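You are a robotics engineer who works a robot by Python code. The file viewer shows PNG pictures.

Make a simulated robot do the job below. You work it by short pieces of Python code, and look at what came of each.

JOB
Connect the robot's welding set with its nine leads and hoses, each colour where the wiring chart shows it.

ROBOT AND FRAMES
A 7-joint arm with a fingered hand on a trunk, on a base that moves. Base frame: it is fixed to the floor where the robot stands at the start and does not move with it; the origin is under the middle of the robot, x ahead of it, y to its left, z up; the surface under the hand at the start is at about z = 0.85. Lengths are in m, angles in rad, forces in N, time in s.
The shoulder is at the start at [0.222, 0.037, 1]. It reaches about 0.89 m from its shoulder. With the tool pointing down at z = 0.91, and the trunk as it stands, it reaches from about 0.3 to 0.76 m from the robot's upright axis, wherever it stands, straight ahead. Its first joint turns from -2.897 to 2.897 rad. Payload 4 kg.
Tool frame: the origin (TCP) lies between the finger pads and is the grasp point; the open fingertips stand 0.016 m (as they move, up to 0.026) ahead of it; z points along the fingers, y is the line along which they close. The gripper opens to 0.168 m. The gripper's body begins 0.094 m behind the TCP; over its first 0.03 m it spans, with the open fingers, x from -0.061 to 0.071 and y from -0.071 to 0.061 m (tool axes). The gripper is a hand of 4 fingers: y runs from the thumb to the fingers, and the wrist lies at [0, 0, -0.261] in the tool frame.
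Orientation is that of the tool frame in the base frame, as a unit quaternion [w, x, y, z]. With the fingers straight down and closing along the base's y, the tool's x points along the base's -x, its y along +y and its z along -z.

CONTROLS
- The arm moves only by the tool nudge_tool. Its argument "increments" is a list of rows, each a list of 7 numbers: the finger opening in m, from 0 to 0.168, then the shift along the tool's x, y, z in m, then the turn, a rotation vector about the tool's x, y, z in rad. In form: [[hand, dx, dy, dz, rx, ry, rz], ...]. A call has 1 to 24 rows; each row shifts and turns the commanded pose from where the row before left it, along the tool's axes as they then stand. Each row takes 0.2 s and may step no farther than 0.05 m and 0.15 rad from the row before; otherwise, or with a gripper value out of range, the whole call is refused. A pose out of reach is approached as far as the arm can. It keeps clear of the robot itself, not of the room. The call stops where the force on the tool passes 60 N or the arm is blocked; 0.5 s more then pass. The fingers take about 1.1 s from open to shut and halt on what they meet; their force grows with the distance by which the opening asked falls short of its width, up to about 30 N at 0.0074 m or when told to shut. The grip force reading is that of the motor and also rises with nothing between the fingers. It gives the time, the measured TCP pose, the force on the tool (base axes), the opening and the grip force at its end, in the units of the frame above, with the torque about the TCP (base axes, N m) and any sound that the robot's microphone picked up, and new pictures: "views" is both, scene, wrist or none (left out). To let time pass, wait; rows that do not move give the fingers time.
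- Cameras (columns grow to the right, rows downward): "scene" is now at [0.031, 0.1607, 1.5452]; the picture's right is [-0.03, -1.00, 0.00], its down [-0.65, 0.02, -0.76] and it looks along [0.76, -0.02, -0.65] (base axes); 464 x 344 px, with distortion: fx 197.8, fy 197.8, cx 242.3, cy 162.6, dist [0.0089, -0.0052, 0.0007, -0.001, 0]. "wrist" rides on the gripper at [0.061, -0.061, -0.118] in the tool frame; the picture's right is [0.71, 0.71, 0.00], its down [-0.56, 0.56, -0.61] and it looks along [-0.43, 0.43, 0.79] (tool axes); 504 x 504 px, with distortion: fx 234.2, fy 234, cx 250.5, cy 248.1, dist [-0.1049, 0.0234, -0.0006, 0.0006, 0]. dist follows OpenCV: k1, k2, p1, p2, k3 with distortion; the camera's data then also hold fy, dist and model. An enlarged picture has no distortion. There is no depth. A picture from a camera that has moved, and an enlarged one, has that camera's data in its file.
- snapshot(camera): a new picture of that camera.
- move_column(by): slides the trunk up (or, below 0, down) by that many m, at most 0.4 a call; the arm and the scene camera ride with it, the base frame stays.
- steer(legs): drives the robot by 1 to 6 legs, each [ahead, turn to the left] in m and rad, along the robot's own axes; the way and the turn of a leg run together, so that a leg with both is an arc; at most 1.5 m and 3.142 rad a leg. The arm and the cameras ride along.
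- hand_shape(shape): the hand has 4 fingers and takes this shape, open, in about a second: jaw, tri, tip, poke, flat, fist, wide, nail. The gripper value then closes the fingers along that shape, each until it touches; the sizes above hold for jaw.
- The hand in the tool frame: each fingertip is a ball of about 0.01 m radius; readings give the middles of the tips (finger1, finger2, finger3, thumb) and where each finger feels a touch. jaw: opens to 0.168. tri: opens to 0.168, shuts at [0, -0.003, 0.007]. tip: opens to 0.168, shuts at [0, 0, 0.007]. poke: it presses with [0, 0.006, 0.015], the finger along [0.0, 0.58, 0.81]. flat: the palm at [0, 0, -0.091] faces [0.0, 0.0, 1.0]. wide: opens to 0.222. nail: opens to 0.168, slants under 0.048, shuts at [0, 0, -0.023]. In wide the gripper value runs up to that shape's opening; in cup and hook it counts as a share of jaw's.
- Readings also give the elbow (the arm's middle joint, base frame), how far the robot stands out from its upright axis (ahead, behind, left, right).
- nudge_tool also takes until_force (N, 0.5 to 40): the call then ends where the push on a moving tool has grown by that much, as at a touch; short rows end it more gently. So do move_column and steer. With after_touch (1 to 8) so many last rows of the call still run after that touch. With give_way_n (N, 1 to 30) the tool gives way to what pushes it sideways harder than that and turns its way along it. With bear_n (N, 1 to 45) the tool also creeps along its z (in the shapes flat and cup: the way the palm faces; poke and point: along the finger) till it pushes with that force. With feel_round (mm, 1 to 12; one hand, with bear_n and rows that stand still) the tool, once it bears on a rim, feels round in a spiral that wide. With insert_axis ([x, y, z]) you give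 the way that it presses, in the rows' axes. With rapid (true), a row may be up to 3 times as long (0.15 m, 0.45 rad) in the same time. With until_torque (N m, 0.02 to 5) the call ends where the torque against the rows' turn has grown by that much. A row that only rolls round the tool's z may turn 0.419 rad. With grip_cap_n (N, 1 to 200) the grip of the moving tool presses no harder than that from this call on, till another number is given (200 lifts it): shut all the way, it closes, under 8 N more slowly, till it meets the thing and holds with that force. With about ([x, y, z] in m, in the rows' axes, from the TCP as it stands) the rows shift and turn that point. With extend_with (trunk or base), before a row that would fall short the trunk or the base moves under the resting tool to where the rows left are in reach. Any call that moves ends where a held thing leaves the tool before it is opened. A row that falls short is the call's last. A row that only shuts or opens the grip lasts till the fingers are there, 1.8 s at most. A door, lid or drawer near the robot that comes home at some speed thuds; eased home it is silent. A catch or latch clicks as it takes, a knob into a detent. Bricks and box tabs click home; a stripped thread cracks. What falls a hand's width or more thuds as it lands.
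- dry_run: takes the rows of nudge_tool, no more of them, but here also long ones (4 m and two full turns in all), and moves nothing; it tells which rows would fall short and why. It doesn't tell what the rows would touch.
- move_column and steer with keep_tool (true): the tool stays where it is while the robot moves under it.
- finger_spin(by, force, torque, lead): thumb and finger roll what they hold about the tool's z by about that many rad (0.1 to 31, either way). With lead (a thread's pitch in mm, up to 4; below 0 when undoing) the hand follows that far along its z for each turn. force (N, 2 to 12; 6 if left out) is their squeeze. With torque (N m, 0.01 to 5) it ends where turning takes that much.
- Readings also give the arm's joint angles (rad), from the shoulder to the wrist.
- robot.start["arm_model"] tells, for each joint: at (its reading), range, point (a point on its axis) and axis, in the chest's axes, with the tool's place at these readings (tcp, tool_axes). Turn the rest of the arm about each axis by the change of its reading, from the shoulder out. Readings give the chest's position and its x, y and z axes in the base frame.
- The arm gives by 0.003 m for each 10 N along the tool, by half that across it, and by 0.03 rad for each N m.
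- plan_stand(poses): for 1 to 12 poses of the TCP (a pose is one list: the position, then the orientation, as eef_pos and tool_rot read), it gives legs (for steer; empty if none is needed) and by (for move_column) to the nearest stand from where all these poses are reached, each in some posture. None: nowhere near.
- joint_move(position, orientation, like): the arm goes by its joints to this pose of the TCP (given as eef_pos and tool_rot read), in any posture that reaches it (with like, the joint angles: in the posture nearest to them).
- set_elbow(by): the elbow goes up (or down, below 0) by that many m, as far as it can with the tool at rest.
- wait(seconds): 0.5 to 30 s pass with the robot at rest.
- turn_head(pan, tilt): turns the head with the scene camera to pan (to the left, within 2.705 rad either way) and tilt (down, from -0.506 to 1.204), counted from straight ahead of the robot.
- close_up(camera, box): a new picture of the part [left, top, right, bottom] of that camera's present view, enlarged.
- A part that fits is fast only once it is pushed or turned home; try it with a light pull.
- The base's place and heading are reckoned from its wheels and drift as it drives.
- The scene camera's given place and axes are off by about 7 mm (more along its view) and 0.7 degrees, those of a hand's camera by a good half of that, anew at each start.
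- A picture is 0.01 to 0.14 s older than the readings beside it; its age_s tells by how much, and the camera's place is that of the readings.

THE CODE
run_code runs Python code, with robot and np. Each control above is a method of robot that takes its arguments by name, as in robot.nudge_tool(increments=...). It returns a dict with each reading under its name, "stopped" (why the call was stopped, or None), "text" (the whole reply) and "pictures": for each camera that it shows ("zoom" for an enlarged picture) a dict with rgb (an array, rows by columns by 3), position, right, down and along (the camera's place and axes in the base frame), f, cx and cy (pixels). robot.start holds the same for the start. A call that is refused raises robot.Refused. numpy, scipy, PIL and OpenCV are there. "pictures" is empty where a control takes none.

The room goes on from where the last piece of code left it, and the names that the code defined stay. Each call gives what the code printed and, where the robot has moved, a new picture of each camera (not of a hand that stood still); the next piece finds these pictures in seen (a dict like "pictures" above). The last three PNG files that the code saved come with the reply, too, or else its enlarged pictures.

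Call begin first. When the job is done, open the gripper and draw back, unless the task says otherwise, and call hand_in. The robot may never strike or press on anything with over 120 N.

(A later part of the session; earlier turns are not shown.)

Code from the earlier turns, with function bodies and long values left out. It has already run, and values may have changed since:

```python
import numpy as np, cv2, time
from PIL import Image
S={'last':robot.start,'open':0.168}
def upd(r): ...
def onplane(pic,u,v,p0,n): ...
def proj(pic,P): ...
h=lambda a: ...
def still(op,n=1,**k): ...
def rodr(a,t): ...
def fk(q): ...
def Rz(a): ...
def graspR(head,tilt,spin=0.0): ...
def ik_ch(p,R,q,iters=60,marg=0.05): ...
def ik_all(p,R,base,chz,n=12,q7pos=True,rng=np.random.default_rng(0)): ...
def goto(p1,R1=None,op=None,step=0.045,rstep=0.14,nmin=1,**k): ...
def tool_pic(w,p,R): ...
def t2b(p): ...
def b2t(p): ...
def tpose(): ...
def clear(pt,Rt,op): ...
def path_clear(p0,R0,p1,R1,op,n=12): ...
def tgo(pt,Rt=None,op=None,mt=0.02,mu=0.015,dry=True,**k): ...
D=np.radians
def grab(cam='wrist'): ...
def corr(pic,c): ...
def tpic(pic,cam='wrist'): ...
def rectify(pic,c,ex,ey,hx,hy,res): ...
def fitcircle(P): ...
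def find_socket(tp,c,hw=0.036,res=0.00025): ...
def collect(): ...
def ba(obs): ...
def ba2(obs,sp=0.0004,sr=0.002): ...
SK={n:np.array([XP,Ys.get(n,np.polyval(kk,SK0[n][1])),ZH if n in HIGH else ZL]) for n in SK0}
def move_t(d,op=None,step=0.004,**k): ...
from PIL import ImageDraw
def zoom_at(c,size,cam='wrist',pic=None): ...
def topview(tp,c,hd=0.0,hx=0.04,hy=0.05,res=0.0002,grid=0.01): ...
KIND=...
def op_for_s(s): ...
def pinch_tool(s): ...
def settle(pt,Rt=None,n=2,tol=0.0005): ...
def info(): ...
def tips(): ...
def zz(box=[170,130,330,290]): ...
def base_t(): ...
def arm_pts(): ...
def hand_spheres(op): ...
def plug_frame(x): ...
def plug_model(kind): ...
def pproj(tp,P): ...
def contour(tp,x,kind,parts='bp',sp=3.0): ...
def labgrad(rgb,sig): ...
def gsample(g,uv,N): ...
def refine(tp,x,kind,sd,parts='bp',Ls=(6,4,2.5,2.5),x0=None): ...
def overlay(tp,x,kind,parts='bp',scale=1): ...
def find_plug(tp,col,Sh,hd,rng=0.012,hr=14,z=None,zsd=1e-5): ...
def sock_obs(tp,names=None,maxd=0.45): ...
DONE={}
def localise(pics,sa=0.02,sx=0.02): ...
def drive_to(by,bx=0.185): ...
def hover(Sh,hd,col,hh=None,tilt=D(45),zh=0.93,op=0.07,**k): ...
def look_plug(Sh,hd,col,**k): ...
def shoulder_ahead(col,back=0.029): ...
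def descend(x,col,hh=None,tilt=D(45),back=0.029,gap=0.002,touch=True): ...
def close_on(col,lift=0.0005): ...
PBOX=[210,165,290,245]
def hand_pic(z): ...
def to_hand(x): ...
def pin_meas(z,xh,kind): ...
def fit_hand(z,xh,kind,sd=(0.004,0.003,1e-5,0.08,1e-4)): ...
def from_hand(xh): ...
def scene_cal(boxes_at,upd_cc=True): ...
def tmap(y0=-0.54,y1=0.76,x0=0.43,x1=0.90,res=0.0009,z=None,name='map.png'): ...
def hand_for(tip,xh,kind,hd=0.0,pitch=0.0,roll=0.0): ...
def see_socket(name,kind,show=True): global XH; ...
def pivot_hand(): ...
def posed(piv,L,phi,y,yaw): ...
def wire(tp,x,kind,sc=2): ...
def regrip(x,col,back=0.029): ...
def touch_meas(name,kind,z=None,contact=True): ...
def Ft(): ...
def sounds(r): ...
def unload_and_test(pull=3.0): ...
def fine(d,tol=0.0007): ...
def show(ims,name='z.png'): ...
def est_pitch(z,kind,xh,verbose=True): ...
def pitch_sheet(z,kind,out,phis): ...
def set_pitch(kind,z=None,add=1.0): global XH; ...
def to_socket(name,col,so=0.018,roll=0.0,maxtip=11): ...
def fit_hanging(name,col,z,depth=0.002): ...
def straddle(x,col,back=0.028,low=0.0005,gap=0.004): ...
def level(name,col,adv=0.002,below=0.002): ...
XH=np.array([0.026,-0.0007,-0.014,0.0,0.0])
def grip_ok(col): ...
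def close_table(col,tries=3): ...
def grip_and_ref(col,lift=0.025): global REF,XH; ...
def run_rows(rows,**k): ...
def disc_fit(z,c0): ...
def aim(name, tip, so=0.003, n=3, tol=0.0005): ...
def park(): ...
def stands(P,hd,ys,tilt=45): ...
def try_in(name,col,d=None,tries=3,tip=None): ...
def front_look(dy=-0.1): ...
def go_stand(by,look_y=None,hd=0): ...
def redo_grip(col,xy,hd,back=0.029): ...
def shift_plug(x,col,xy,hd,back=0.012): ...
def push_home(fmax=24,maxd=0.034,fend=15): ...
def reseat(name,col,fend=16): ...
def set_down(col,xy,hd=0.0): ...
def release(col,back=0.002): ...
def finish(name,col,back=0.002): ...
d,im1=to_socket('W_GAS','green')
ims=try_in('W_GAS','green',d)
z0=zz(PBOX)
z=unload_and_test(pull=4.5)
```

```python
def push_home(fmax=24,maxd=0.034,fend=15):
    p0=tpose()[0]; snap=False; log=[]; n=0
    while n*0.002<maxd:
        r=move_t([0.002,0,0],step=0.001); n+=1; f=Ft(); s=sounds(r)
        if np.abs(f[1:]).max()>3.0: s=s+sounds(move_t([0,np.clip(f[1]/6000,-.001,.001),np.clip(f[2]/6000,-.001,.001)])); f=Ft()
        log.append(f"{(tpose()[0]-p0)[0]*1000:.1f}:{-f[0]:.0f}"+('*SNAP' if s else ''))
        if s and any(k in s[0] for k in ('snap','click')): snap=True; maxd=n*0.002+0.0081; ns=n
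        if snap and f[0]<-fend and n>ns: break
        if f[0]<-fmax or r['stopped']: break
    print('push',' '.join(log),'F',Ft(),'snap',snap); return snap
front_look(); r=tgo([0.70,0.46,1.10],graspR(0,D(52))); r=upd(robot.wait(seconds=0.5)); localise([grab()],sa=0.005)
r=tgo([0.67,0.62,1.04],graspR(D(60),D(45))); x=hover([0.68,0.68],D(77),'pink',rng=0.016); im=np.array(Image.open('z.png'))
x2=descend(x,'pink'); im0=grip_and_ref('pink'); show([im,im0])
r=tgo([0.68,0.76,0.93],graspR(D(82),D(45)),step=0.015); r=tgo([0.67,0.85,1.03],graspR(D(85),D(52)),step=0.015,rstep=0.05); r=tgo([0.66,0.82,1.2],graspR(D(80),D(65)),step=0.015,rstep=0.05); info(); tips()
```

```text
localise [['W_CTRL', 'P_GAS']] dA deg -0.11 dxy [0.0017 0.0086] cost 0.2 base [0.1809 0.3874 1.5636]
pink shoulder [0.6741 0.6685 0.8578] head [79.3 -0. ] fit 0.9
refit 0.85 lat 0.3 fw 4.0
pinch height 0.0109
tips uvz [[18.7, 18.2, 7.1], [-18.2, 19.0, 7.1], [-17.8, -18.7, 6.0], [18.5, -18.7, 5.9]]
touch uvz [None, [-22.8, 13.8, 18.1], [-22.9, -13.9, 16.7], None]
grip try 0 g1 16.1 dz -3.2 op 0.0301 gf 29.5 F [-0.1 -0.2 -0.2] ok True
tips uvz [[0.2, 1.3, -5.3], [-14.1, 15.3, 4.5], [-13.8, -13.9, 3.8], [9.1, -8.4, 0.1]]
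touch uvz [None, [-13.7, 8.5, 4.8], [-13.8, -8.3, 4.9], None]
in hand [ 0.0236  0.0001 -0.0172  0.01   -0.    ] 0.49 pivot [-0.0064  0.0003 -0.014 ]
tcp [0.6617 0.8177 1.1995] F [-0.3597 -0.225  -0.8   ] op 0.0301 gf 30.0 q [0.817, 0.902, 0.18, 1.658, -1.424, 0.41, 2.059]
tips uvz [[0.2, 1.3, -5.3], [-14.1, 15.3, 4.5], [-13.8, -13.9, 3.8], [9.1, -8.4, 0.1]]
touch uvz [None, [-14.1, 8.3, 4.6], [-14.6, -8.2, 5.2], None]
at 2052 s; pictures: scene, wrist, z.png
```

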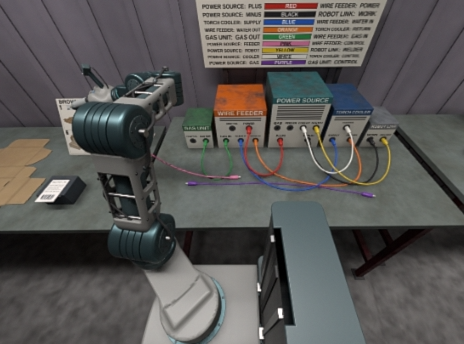

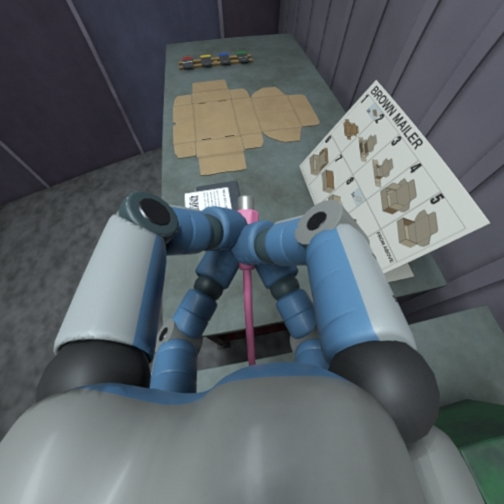

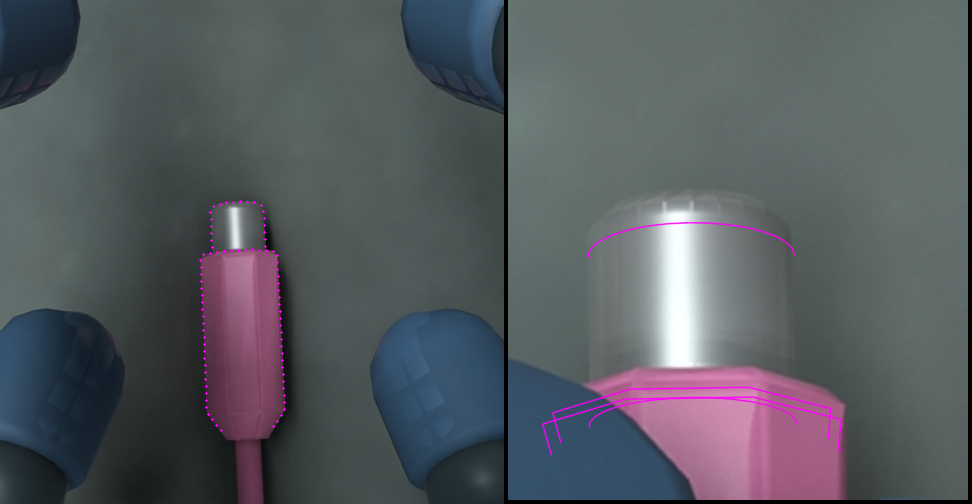

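```python
info()
print(tpose())
print(base_t())
import inspect
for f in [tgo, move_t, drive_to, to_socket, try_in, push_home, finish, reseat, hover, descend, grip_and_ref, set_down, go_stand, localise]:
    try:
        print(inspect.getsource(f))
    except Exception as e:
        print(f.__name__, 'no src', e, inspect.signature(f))
r=robot.snapshot(camera='scene'); r2=robot.snapshot(camera='wrist')
show([r['pictures']['scene']['rgb'], r2['pictures']['wrist']['rgb']],'a.png')
```

```text
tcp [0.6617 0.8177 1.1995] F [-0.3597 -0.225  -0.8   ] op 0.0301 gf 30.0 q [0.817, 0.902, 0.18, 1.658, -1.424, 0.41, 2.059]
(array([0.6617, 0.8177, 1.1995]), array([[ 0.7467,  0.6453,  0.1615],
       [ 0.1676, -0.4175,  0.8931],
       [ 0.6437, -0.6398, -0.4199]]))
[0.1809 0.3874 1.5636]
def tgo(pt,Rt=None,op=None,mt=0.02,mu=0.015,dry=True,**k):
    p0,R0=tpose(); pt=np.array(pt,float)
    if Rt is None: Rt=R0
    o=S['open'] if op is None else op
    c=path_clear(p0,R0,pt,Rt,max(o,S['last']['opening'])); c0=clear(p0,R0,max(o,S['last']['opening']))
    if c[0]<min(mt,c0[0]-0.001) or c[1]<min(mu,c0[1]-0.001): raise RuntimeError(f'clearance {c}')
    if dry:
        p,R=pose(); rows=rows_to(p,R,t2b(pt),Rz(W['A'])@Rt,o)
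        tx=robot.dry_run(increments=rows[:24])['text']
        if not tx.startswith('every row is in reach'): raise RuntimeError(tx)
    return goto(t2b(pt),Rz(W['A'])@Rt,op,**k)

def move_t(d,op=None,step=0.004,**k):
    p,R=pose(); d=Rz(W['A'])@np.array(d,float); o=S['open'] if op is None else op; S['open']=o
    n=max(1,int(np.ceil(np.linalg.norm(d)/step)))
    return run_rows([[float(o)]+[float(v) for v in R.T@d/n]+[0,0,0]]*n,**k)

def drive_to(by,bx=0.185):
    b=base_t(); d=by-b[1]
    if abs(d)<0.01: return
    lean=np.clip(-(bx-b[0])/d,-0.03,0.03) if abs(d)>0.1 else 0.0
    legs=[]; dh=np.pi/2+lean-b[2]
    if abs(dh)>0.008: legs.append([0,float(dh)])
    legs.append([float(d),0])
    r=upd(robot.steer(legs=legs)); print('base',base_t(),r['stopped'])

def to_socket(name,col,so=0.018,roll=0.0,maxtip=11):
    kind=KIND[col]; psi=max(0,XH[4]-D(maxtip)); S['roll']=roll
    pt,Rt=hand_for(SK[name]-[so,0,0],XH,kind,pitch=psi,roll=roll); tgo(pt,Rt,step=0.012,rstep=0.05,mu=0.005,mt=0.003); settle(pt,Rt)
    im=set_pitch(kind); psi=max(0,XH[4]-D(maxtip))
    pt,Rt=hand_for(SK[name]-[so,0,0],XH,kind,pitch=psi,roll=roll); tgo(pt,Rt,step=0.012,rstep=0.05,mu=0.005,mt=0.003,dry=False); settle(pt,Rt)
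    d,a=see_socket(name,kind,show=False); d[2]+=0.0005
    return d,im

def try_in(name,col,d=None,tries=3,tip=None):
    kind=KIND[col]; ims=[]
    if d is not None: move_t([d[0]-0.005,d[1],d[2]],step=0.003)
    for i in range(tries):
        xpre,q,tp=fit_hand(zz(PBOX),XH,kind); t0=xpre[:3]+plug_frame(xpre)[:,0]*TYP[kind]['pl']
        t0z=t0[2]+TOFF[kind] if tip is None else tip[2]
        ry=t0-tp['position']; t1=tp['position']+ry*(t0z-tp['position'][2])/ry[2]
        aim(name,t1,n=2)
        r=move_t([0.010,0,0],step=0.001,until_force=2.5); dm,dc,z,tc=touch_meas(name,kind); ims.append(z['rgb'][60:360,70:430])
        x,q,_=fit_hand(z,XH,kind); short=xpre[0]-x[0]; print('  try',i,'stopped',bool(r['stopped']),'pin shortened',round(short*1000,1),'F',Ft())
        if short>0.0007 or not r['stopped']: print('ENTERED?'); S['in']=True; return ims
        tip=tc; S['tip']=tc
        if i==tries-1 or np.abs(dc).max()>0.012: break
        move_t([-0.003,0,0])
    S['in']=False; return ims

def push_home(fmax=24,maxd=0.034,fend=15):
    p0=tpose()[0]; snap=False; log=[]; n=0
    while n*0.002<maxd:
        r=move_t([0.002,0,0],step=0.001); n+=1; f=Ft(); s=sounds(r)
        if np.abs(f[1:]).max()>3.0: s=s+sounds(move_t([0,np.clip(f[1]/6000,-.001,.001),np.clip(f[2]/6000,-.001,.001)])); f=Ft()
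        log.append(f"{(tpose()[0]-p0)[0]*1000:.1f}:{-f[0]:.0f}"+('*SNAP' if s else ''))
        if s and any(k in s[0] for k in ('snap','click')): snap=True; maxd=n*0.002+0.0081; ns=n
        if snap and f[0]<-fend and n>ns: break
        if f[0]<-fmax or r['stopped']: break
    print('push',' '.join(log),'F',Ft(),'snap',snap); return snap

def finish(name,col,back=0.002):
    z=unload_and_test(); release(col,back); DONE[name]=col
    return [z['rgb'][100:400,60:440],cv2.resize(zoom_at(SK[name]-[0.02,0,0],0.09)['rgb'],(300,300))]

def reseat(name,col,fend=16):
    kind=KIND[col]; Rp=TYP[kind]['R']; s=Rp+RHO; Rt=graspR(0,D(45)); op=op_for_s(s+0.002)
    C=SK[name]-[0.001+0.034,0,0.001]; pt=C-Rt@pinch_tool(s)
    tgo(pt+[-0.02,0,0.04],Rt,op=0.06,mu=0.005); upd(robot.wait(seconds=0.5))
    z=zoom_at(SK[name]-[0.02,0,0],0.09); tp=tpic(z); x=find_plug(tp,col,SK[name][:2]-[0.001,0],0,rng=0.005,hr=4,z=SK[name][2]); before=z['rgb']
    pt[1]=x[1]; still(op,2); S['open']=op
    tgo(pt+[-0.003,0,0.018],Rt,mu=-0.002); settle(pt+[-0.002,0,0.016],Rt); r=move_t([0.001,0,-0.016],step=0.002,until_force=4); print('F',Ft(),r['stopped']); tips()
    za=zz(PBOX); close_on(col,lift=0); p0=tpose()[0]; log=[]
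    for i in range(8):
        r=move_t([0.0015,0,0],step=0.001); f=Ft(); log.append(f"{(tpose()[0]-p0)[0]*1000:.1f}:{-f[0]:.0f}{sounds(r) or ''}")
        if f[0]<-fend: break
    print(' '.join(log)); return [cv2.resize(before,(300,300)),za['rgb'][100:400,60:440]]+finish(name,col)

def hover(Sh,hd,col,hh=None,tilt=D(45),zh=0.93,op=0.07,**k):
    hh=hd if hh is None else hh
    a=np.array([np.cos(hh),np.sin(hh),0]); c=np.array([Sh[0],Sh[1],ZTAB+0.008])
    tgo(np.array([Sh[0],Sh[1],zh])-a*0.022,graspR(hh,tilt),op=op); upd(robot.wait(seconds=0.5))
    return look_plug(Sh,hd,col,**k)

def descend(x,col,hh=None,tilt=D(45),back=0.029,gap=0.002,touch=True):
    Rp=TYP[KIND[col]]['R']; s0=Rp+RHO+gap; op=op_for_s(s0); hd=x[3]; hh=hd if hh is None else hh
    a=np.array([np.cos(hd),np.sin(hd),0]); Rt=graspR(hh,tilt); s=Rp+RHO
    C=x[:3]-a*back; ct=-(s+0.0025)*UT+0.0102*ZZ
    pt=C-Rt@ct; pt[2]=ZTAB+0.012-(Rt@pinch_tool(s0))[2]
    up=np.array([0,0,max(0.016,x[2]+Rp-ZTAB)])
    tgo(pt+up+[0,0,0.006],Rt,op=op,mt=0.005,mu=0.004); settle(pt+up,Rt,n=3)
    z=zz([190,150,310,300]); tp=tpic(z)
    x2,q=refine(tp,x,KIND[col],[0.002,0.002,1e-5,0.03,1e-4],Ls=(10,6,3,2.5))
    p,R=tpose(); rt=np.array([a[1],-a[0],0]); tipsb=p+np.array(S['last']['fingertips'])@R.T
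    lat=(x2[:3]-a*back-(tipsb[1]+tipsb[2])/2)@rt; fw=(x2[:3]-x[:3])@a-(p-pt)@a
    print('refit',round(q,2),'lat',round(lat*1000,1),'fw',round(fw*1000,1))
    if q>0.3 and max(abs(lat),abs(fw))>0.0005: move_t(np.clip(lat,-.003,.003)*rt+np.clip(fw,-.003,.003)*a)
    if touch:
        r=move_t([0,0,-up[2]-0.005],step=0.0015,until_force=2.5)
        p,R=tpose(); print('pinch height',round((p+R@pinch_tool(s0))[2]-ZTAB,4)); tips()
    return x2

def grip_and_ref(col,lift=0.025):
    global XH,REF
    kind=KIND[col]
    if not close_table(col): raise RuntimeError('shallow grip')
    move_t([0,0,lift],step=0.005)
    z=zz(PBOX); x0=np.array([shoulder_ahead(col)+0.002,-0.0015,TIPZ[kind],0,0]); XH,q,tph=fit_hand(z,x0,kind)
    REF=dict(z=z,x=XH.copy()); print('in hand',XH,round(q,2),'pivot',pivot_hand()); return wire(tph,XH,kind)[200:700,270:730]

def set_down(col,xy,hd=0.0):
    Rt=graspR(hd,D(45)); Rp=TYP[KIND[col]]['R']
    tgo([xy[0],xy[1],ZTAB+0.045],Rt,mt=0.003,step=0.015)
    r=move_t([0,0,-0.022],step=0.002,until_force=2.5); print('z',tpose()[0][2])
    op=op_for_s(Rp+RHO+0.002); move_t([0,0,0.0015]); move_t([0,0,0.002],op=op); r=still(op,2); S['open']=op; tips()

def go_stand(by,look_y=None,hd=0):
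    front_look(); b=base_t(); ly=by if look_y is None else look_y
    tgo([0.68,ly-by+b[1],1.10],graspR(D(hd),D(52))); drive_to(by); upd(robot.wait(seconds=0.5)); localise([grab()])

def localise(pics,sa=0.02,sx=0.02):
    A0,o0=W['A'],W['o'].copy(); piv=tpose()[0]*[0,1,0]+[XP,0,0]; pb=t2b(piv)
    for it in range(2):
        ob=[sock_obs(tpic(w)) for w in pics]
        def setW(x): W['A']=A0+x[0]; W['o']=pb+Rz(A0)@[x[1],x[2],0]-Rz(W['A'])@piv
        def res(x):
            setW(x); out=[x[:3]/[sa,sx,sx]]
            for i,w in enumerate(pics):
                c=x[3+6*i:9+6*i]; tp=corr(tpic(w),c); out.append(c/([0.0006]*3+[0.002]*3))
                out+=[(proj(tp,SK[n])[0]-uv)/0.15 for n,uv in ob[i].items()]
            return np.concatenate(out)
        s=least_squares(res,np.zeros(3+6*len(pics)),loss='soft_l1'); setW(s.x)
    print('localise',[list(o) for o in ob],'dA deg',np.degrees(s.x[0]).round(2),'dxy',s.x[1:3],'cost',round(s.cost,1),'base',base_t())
at 2054 s; pictures: a.png
```

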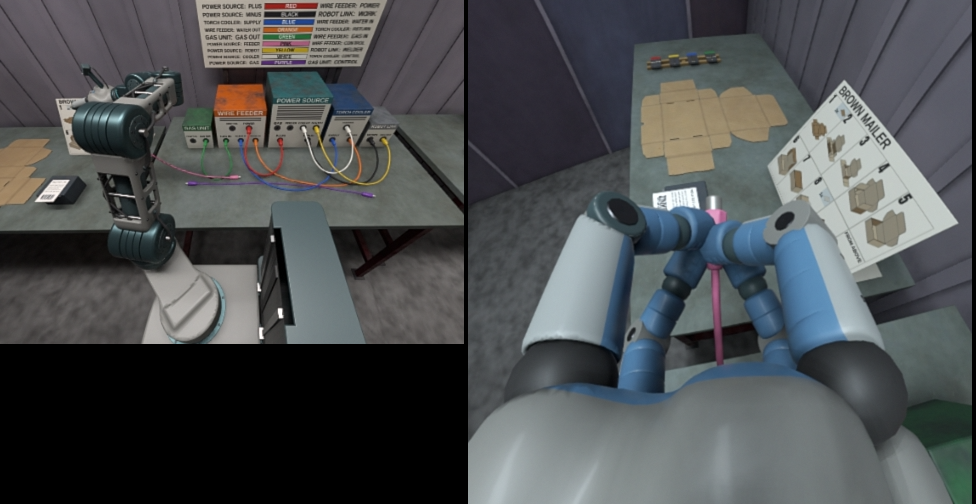

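```python
z=robot.close_up(camera='scene',box=[130,90,400,230])['pictures']['zoom']
show([z['rgb']],'a.png')
```

```text
at 2056 s; pictures: a.png
```

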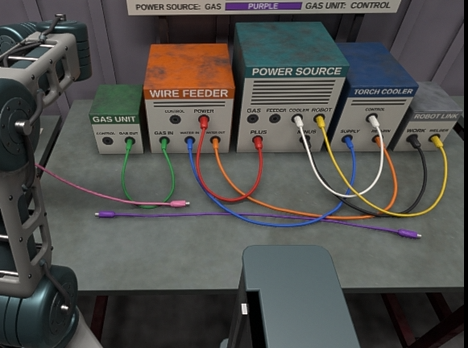

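```python
tgo([0.62,0.72,1.30],graspR(D(75),D(72)),step=0.015,rstep=0.06); info()
r=upd(robot.steer(legs=[[-0.33,0]],keep_tool=True)); print(r['stopped'],base_t()); info()
r=upd(robot.turn_head(pan=-1.3,tilt=0.6)) if False else None
z=robot.snapshot(camera='scene')['pictures']['scene']
show([z['rgb']],'a.png'); print(tpose())
```

```text
tcp [0.6167 0.72   1.3011] F [-0.0898 -0.3898 -0.2   ] op 0.0301 gf 30.2 q [1.6, 0.122, -0.222, 1.791, -1.468, 0.319, 2.365]
None [0.1812 0.0652 1.5656]
tcp [0.6161 0.7301 1.3005] F [ 0.1725 -0.1423 -0.8   ] op 0.0301 gf 29.8 q [0.845, 0.044, 0.195, 1.325, -0.644, 0.36, 2.393]
(array([0.6161, 0.7301, 1.3005]), array([[ 0.744 ,  0.6229,  0.2416],
       [ 0.0311, -0.3936,  0.9188],
       [ 0.6674, -0.6761, -0.3122]]))
at 2069 s; pictures: scene, wrist, a.png
```

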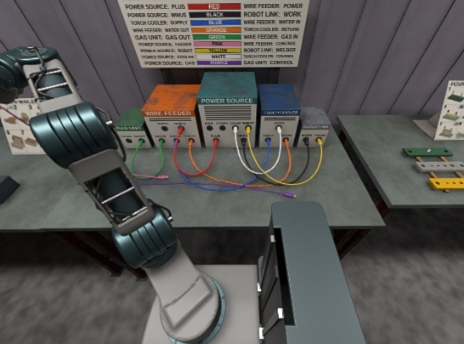

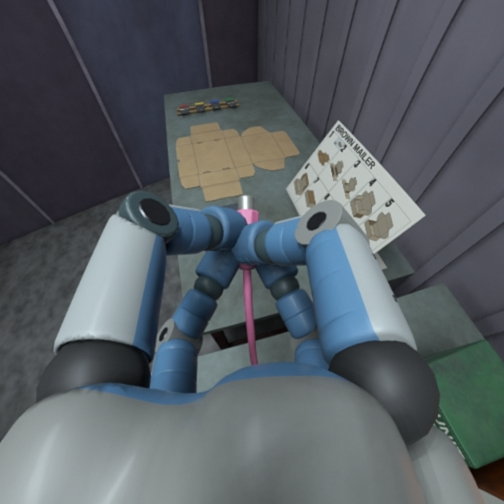

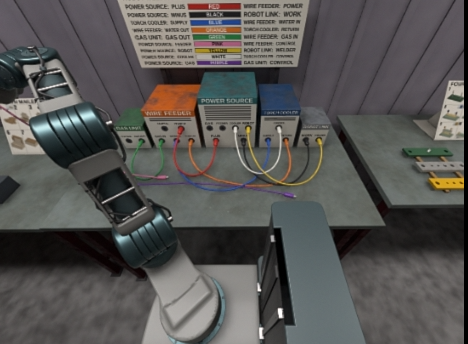

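```python
tgo([0.57,0.66,1.41],graspR(D(68),D(80)),step=0.012,rstep=0.05); info()
z1=robot.close_up(camera='scene',box=[0,0,260,230])['pictures']['zoom']
tgo([0.56,0.58,1.50],graspR(D(60),D(85)),step=0.01,rstep=0.05); info()
upd(robot.wait(seconds=1.0))
z2=robot.close_up(camera='scene',box=[0,0,260,230])['pictures']['zoom']
show([z1['rgb'],z2['rgb']],'a.png'); print(tpose())
```

```text
tcp [0.5693 0.6598 1.4093] F [-0.4122 -0.0077 -0.2   ] op 0.0301 gf 29.7 q [0.815, 0.079, -0.157, 1.459, -0.552, 0.408, 2.498]
tcp [0.5605 0.5807 1.5019] F [-0.5398  0.3296 -0.7   ] op 0.0301 gf 30.1 q [0.904, 0.068, -0.286, 1.288, -0.555, 0.583, 2.649]
(array([0.5607, 0.5806, 1.5018]), array([[ 0.6455,  0.5844,  0.4918],
       [-0.3007, -0.3975,  0.8669],
       [ 0.7021, -0.7075, -0.0808]]))
at 2081 s; pictures: scene, wrist, a.png
```

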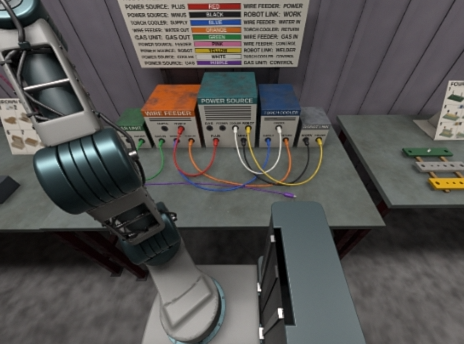

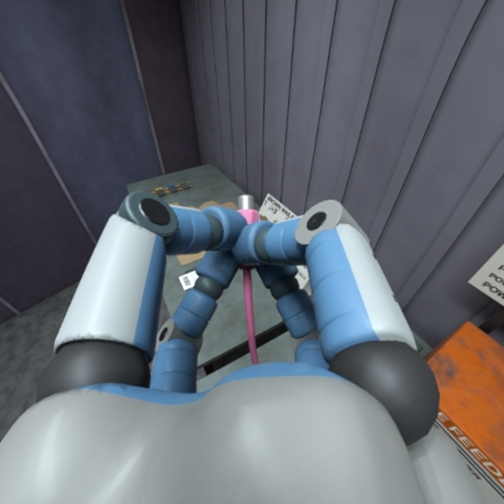

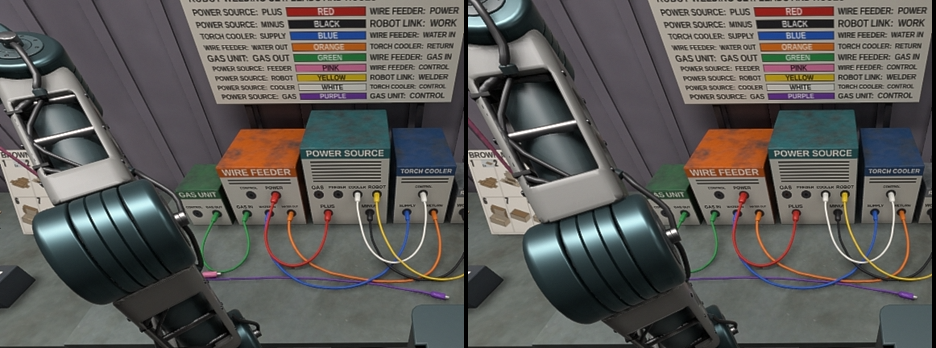

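```python
tgo([0.56,0.55,1.53],graspR(D(45),D(85)),step=0.01,rstep=0.05); info()
r=upd(robot.steer(legs=[[0.17,0]],keep_tool=True)); print(r['stopped'],base_t()); info()
z2=robot.close_up(camera='scene',box=[40,0,300,230])['pictures']['zoom']
show([z2['rgb']],'a.png'); print(tpose())
```

```text
tcp [0.5598 0.5481 1.53  ] F [ 0.6219  0.4725 -0.7   ] op 0.0299 gf 29.8 q [0.534, 0.38, -0.311, 1.183, -0.18, 0.782, 2.47]
None [0.1812 0.2267 1.5686]
tcp [0.5627 0.545  1.5298] F [ 0.225  -0.3597 -0.6   ] op 0.0287 gf 30.2 q [1.433, -0.394, -0.567, 1.311, -0.401, 0.881, 2.648]
(array([0.5627, 0.545 , 1.5298]), array([[ 0.5436,  0.454 ,  0.7059],
       [-0.4553, -0.547 ,  0.7025],
       [ 0.7051, -0.7033, -0.0906]]))
at 2091 s; pictures: scene, wrist, a.png
```

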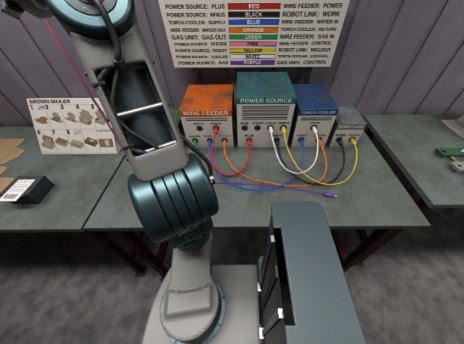

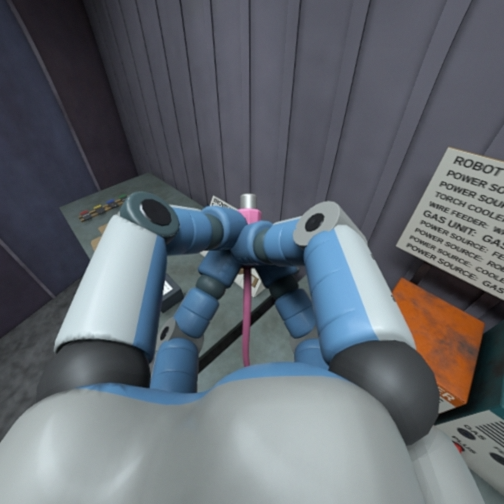

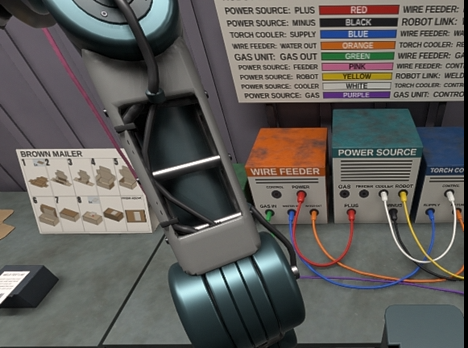

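```python
z=robot.close_up(camera='scene',box=[20,0,180,160])['pictures']['zoom']; tp=tpic(z,'scene')
im=z['rgb'].astype(float)
m=(im[...,0]>im[...,1]*1.5)&(im[...,0]>70)&(im[...,2]>im[...,1]*1.1)
ys,xs=np.nonzero(m); print(len(ys))
pic=Image.fromarray(z['rgb']); d=ImageDraw.Draw(pic)
for (X,Y) in [(0.50,0.49),(0.52,0.51)]:
    P=np.array([[X,Y,zz_] for zz_ in np.arange(0.85,1.5,0.05)]); uv=proj(tp,P)
    for u in uv: d.ellipse([u[0]-1.5,u[1]-1.5,u[0]+1.5,u[1]+1.5],fill=(255,255,0))
pic.save('a.png'); print(tp['position']); tips()
z=zz(PBOX); x,q,_=fit_hand(z,XH,'sig' if False else KIND['pink']); print(x,q,XH)
```

```text
1588
[0.0923 0.1704 1.5521]
tips uvz [[0.2, 1.3, -5.3], [-13.1, 13.4, 4.5], [-12.4, -11.8, 3.1], [9.1, -8.4, 0.1]]
touch uvz [None, [-15.3, 8.1, 6.3], [-12.9, -6.6, 7.5], None]
[ 0.0261 -0.0017 -0.0172 -0.0201 -0.    ] 0.9195402298850575 [ 0.0236  0.0001 -0.0172  0.01   -0.    ]
at 2094 s; pictures: a.png
```

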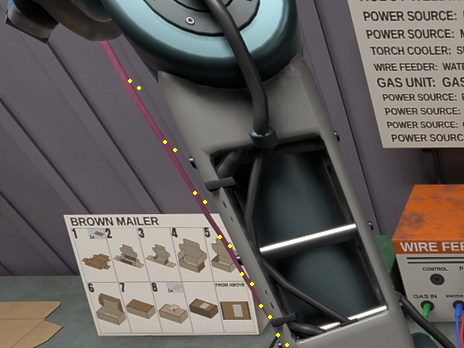

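```python
XH=x.copy()
ims=[]
tgo([0.56,0.55,1.48],graspR(D(40),D(82)),step=0.008,rstep=0.05); info()
tgo([0.58,0.46,1.40],graspR(D(30),D(72)),step=0.01,rstep=0.05); info()
ims.append(robot.close_up(camera='scene',box=[60,40,300,240])['pictures']['zoom']['rgb'])
tgo([0.64,0.34,1.29],graspR(D(15),D(60)),step=0.012,rstep=0.05); info()
ims.append(robot.close_up(camera='scene',box=[60,40,300,240])['pictures']['zoom']['rgb'])
show(ims,'a.png')
```

```text
tcp [0.5583 0.5505 1.4797] F [ 0.6449 -0.7643 -0.4   ] op 0.0283 gf 29.8 q [1.23, -0.112, -0.73, 1.571, -0.374, 0.834, 2.606]
tcp [0.5806 0.4587 1.3995] F [0.0372 0.6071 0.    ] op 0.0283 gf 29.9 q [1.477, -0.22, -0.859, 1.778, -0.342, 0.949, 2.566]
tcp [0.6407 0.3405 1.2909] F [ 0.3903 -1.4239 -1.    ] op 0.0283 gf 30.0 q [1.761, -0.164, -0.841, 2.033, -0.393, 0.878, 2.524]
at 2108 s; pictures: scene, wrist, a.png
```

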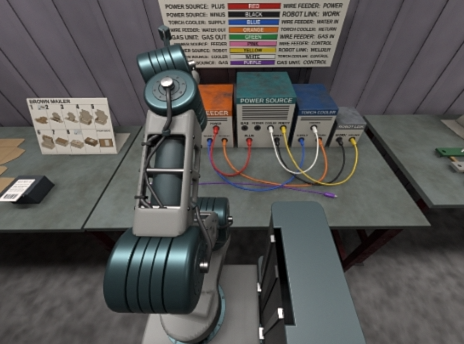

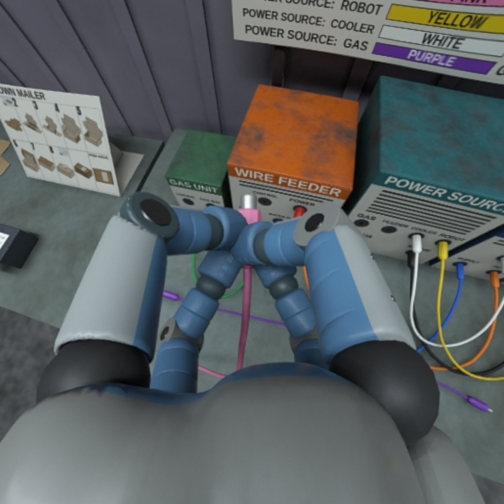

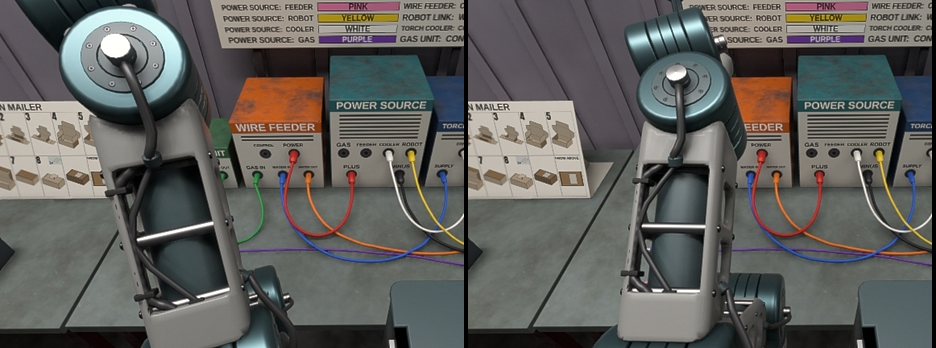

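```python
tgo([0.70,0.21,1.17],graspR(D(5),D(50)),step=0.012,rstep=0.05); info()
upd(robot.wait(seconds=0.5)); localise([grab()])
tgo([0.755,0.10,1.06],graspR(D(0),D(45)),step=0.012,rstep=0.05); info()
upd(robot.wait(seconds=0.5)); localise([grab()])
z=zz(PBOX); x,q,tph=fit_hand(z,XH,KIND['pink']); print(x,q,XH); tips()
show([wire(tph,x,KIND['pink'])[200:700,270:730]],'a.png')
```

```text
tcp [0.6988 0.2111 1.1684] F [ 0.1725 -0.1423  0.1   ] op 0.0282 gf 30.3 q [2.009, -0.126, -0.588, 2.224, -0.384, 0.644, 2.328]
localise [['W_CTRL', 'P_GAS', 'P_FEEDER']] dA deg 0.01 dxy [-0.0004  0.0009] cost 0.1 base [0.1817 0.2256 1.5684]
tcp [0.7543 0.0986 1.0627] F [0.0449 0.1949 0.    ] op 0.0282 gf 30.1 q [2.105, -0.037, -0.145, 2.208, -0.368, 0.328, 2.107]
localise [['P_GAS', 'P_FEEDER']] dA deg -0.03 dxy [0.002  0.0012] cost 0.9 base [0.1797 0.2241 1.5689]
[ 0.0319  0.0029 -0.0172  0.0002 -0.    ] 0.36046511627906974 [ 0.0261 -0.0017 -0.0172 -0.0201 -0.    ]
tips uvz [[0.2, 0.1, -5.3], [-12.3, 12.4, 4.1], [-12.4, -11.8, 3.1], [9.1, -8.4, 0.1]]
touch uvz [None, [-13.5, 7.6, 6.0], [-14.4, -6.4, 6.7], None]
at 2122 s; pictures: scene, wrist, a.png
```

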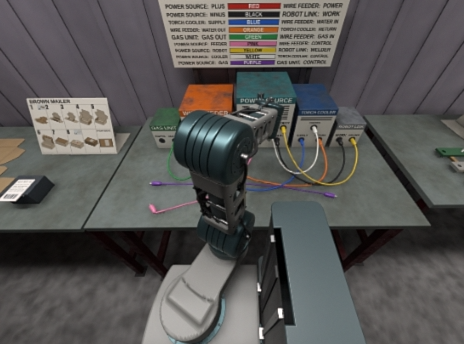

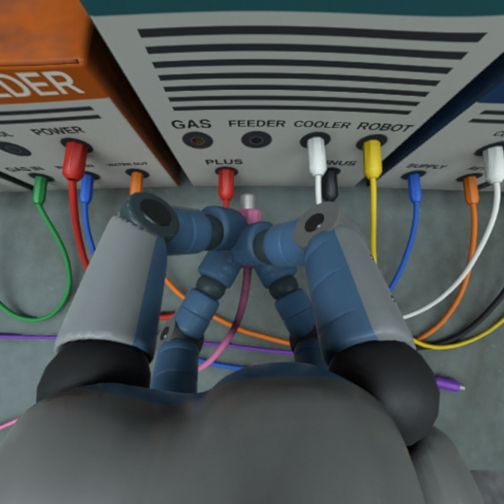

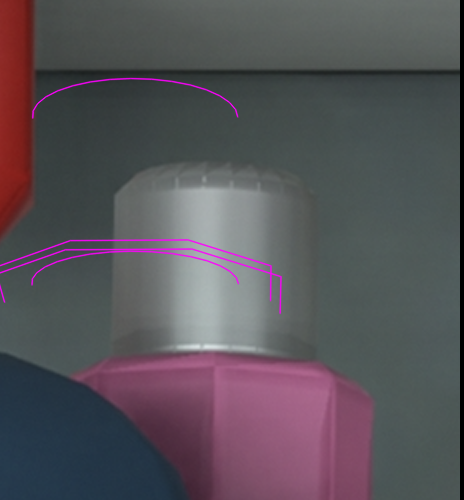

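```python
best=[]
for x0 in [0.022,0.0245,0.027]:
    for y0 in [-0.002,0.0]:
        x,q,tph=fit_hand(z,np.array([x0,y0,-0.0172,0,0]),KIND['pink']); best.append((q,x,tph)); print(x,round(q,2))
q,x,tph=max(best,key=lambda t:t[0])
show([wire(tph,x,KIND['pink'])[200:700,270:730],REF['z']['rgb'],z['rgb']],'a.png')
```

```text
[ 0.0265 -0.0016 -0.0172 -0.0217  0.    ] 0.46
[ 0.0265 -0.0016 -0.0172 -0.0216  0.    ] 0.45
[ 0.0265 -0.0016 -0.0172 -0.0216  0.    ] 0.45
[ 0.0265 -0.0016 -0.0172 -0.0216  0.    ] 0.45
[ 0.0319  0.0029 -0.0172 -0.0019  0.    ] 0.36
[ 0.0319  0.0033 -0.0172 -0.006   0.    ] 0.24
at 2122 s; pictures: a.png
```

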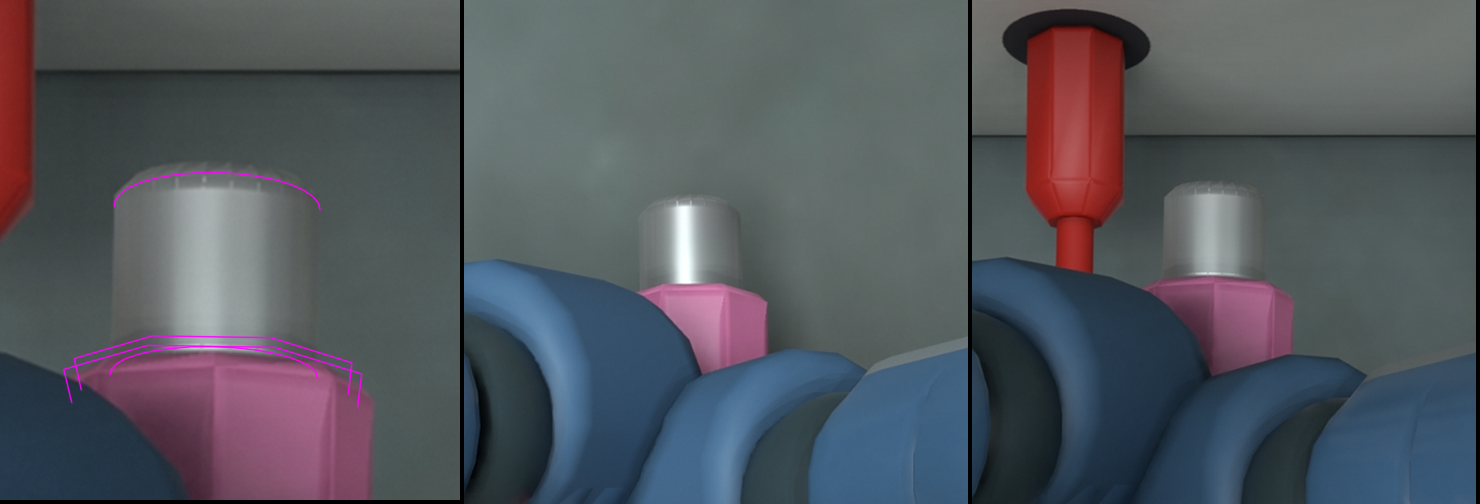

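```python
XH=x.copy()
im0=set_pitch(KIND['pink'])
tgo([0.76,0.088,1.015],graspR(D(0),D(45)),step=0.012,rstep=0.05); info()
d,im1=to_socket('P_FEEDER','pink')
show([im0,im1,zz([170,120,330,280])['rgb']],'a.png')
```

```text
pitch 26.0 score 3.7 XH [ 0.0245  0.0016 -0.0023  0.0243  0.4538]
tcp [0.7605 0.0888 1.015 ] F [-0.2924  0.0673  0.    ] op 0.0282 gf 30.0 q [2.101, -0.017, -0.017, 2.253, -0.361, 0.178, 2.047]
pitch 2.0 score 3.8 XH [ 0.026  -0.0014 -0.017  -0.006   0.0349]
fit 0.81 XH [ 0.0265 -0.0016 -0.017  -0.0138  0.0349] | ring r 0.0162 sock-map [-0.99   -0.1866  0.    ] sock-tip mm [15.9135  1.4263  0.0248] yaw,pitch [-0.5 -0.1]
at 2139 s; pictures: scene, wrist, a.png
```

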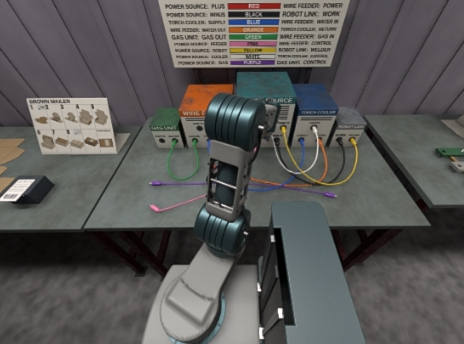

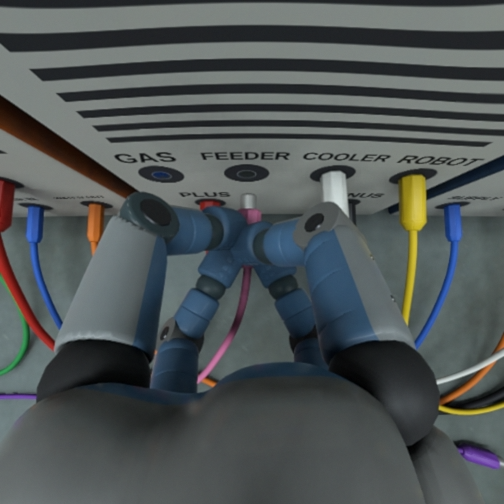

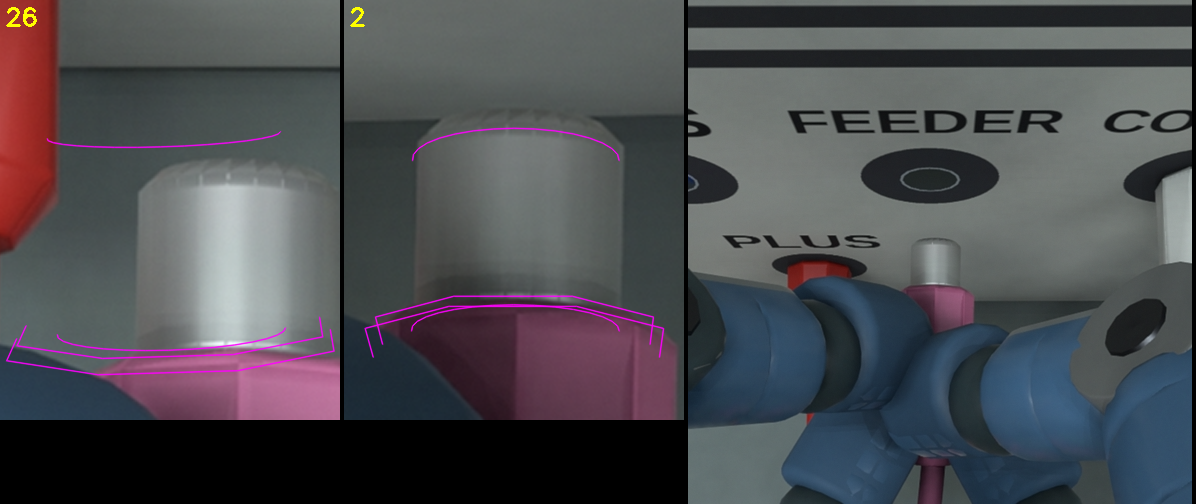

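```python
ims=try_in('P_FEEDER','pink',d); print(S['in']); show(ims,'a.png')
```

```text
aim 1.0 [-0.6  0.3 -1.1]
   aim 1.0 [ 3.8  0.3 -0.3]
disc 0.97 sock-map [-1.   1.1  1.1] pinfit 0.68 | hole-tip (model) [-1.5 -0.2  3.6] (if touching) [-0.  -0.1 -1.2] tip z in hand if touching -11.9 model -16.6
  try 0 stopped False pin shortened 6.0 F [ 0.2 -0.2  0. ]
ENTERED?
True
at 2149 s; pictures: scene, wrist, a.png
```

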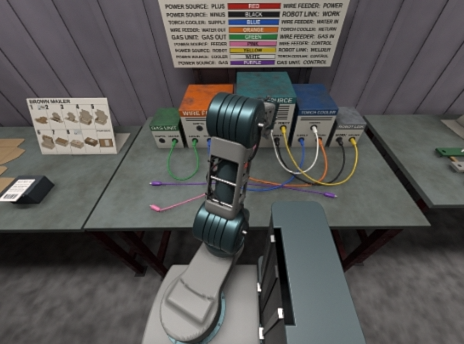

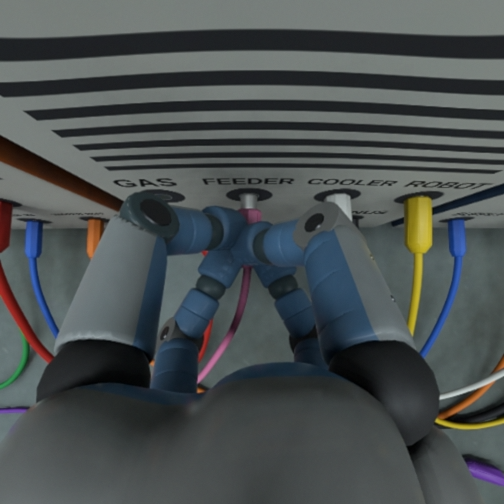

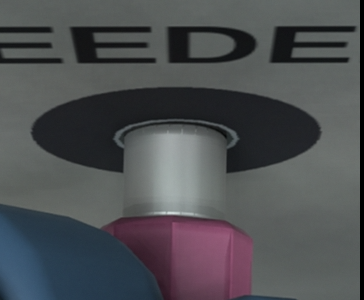

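```python
r=move_t([0.004,0,0.0004],step=0.001,until_force=3); print(r['stopped'],Ft())
a=zz(PBOX)['rgb'][60:360,70:430]
if not r['stopped']:
    ok=push_home(maxd=0.026)
show([a,zz(PBOX)['rgb'][60:360,70:430]],'a.png')
```

```text
stopped in row 5: the force on the tool changed by as much as was asked; the commanded pose now lies on the row's line, as far along as the tool got [-0.4  0.6  0.1]
at 2154 s; pictures: scene, wrist, a.png
```

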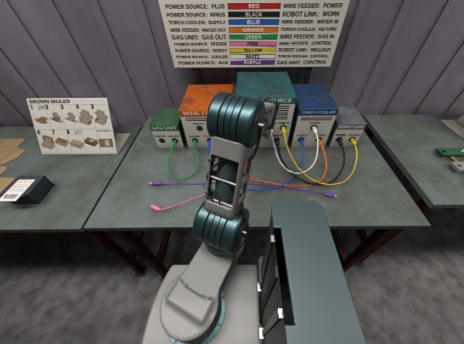

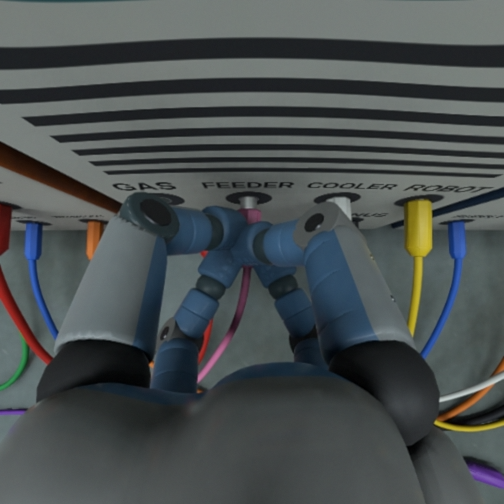

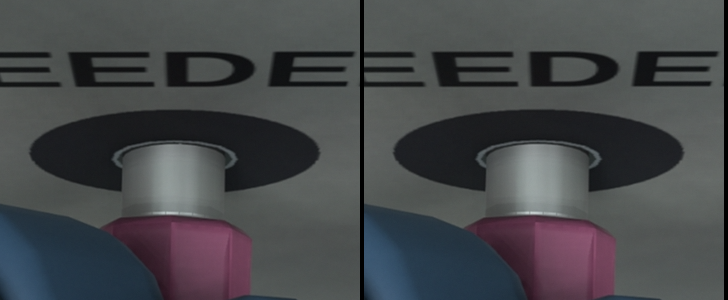

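```python
ok=push_home(maxd=0.024)
show([zz(PBOX)['rgb'][60:360,70:430]],'a.png')
```

```text
push 0.5:3 2.3:4 3.9:7 4.9:10 5.7:12 9.0:9*SNAP 9.4:11 9.5:15 F [-15.2  -0.1   2.3] snap True
at 2164 s; pictures: scene, wrist, a.png
```

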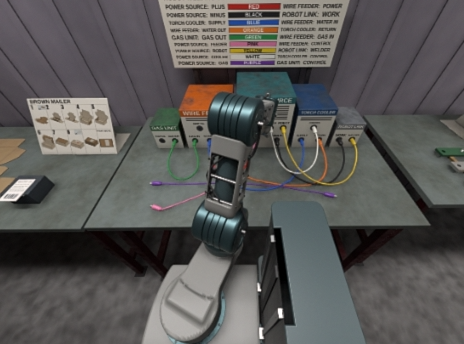

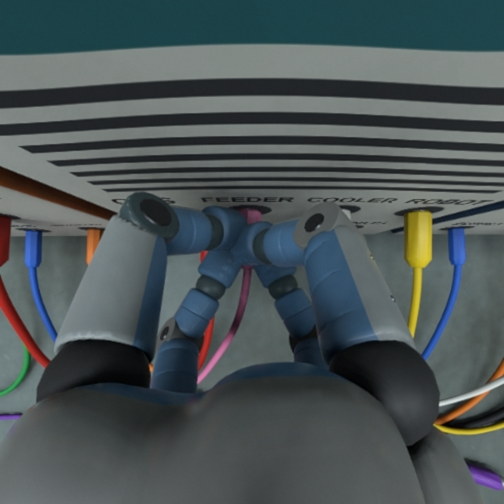

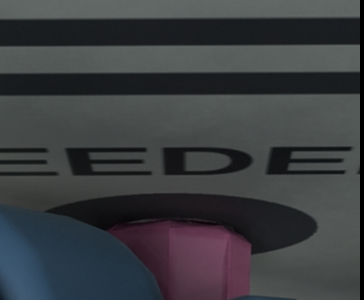

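```python
r=move_t([0.0015,0,0.0005],step=0.001); print(Ft(),sounds(r))
a=zz(PBOX)['rgb'][60:360,70:430]
show([a]+finish('P_FEEDER','pink',back=0.002),'a.png'); info()
```

```text
[-19.7   0.8   2.3] []
unloaded [-0.  -1.9  1.1] pull [ 0.4 -0.6  1.1] moved [-0.6 -1.8 -2.6] []
released [ 3.4 -0.2  3.6] [-0.5  0.4 -0.1] []
tcp [0.8027 0.0889 1.0483] F [-0.5175  0.4269 -0.1   ] op 0.06 gf 0.0 q [2.039, -0.009, 0.063, 2.0, -0.33, 0.363, 2.122]
at 2178 s; pictures: scene, wrist, a.png
```

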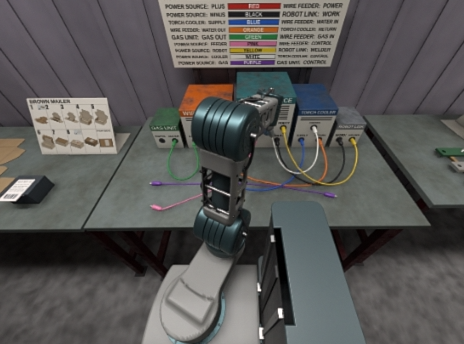

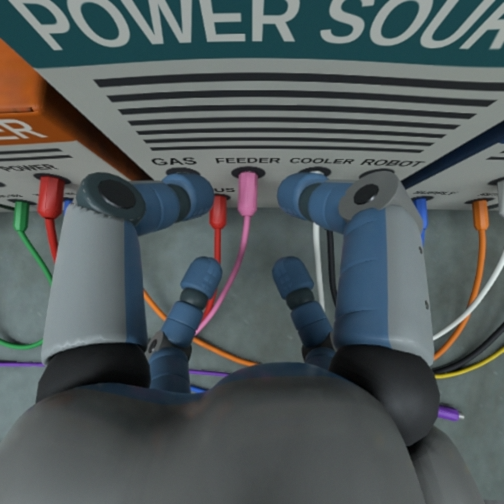

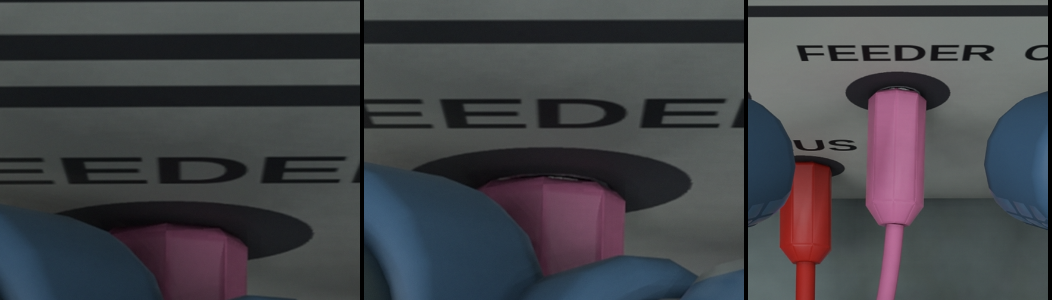

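```python
tgo([0.775,0.04,1.075],graspR(0,D(45)),op=0.10); upd(robot.wait(seconds=0.5))
ims=[cv2.resize(zoom_at(SK[n]-[0.008,0,0],0.05)['rgb'],(380,380)) for n in ['P_FEEDER','P_COOLER','P_ROBOT']]
show(ims,'a.png')
```

```text
at 2179 s; pictures: scene, wrist, a.png
```

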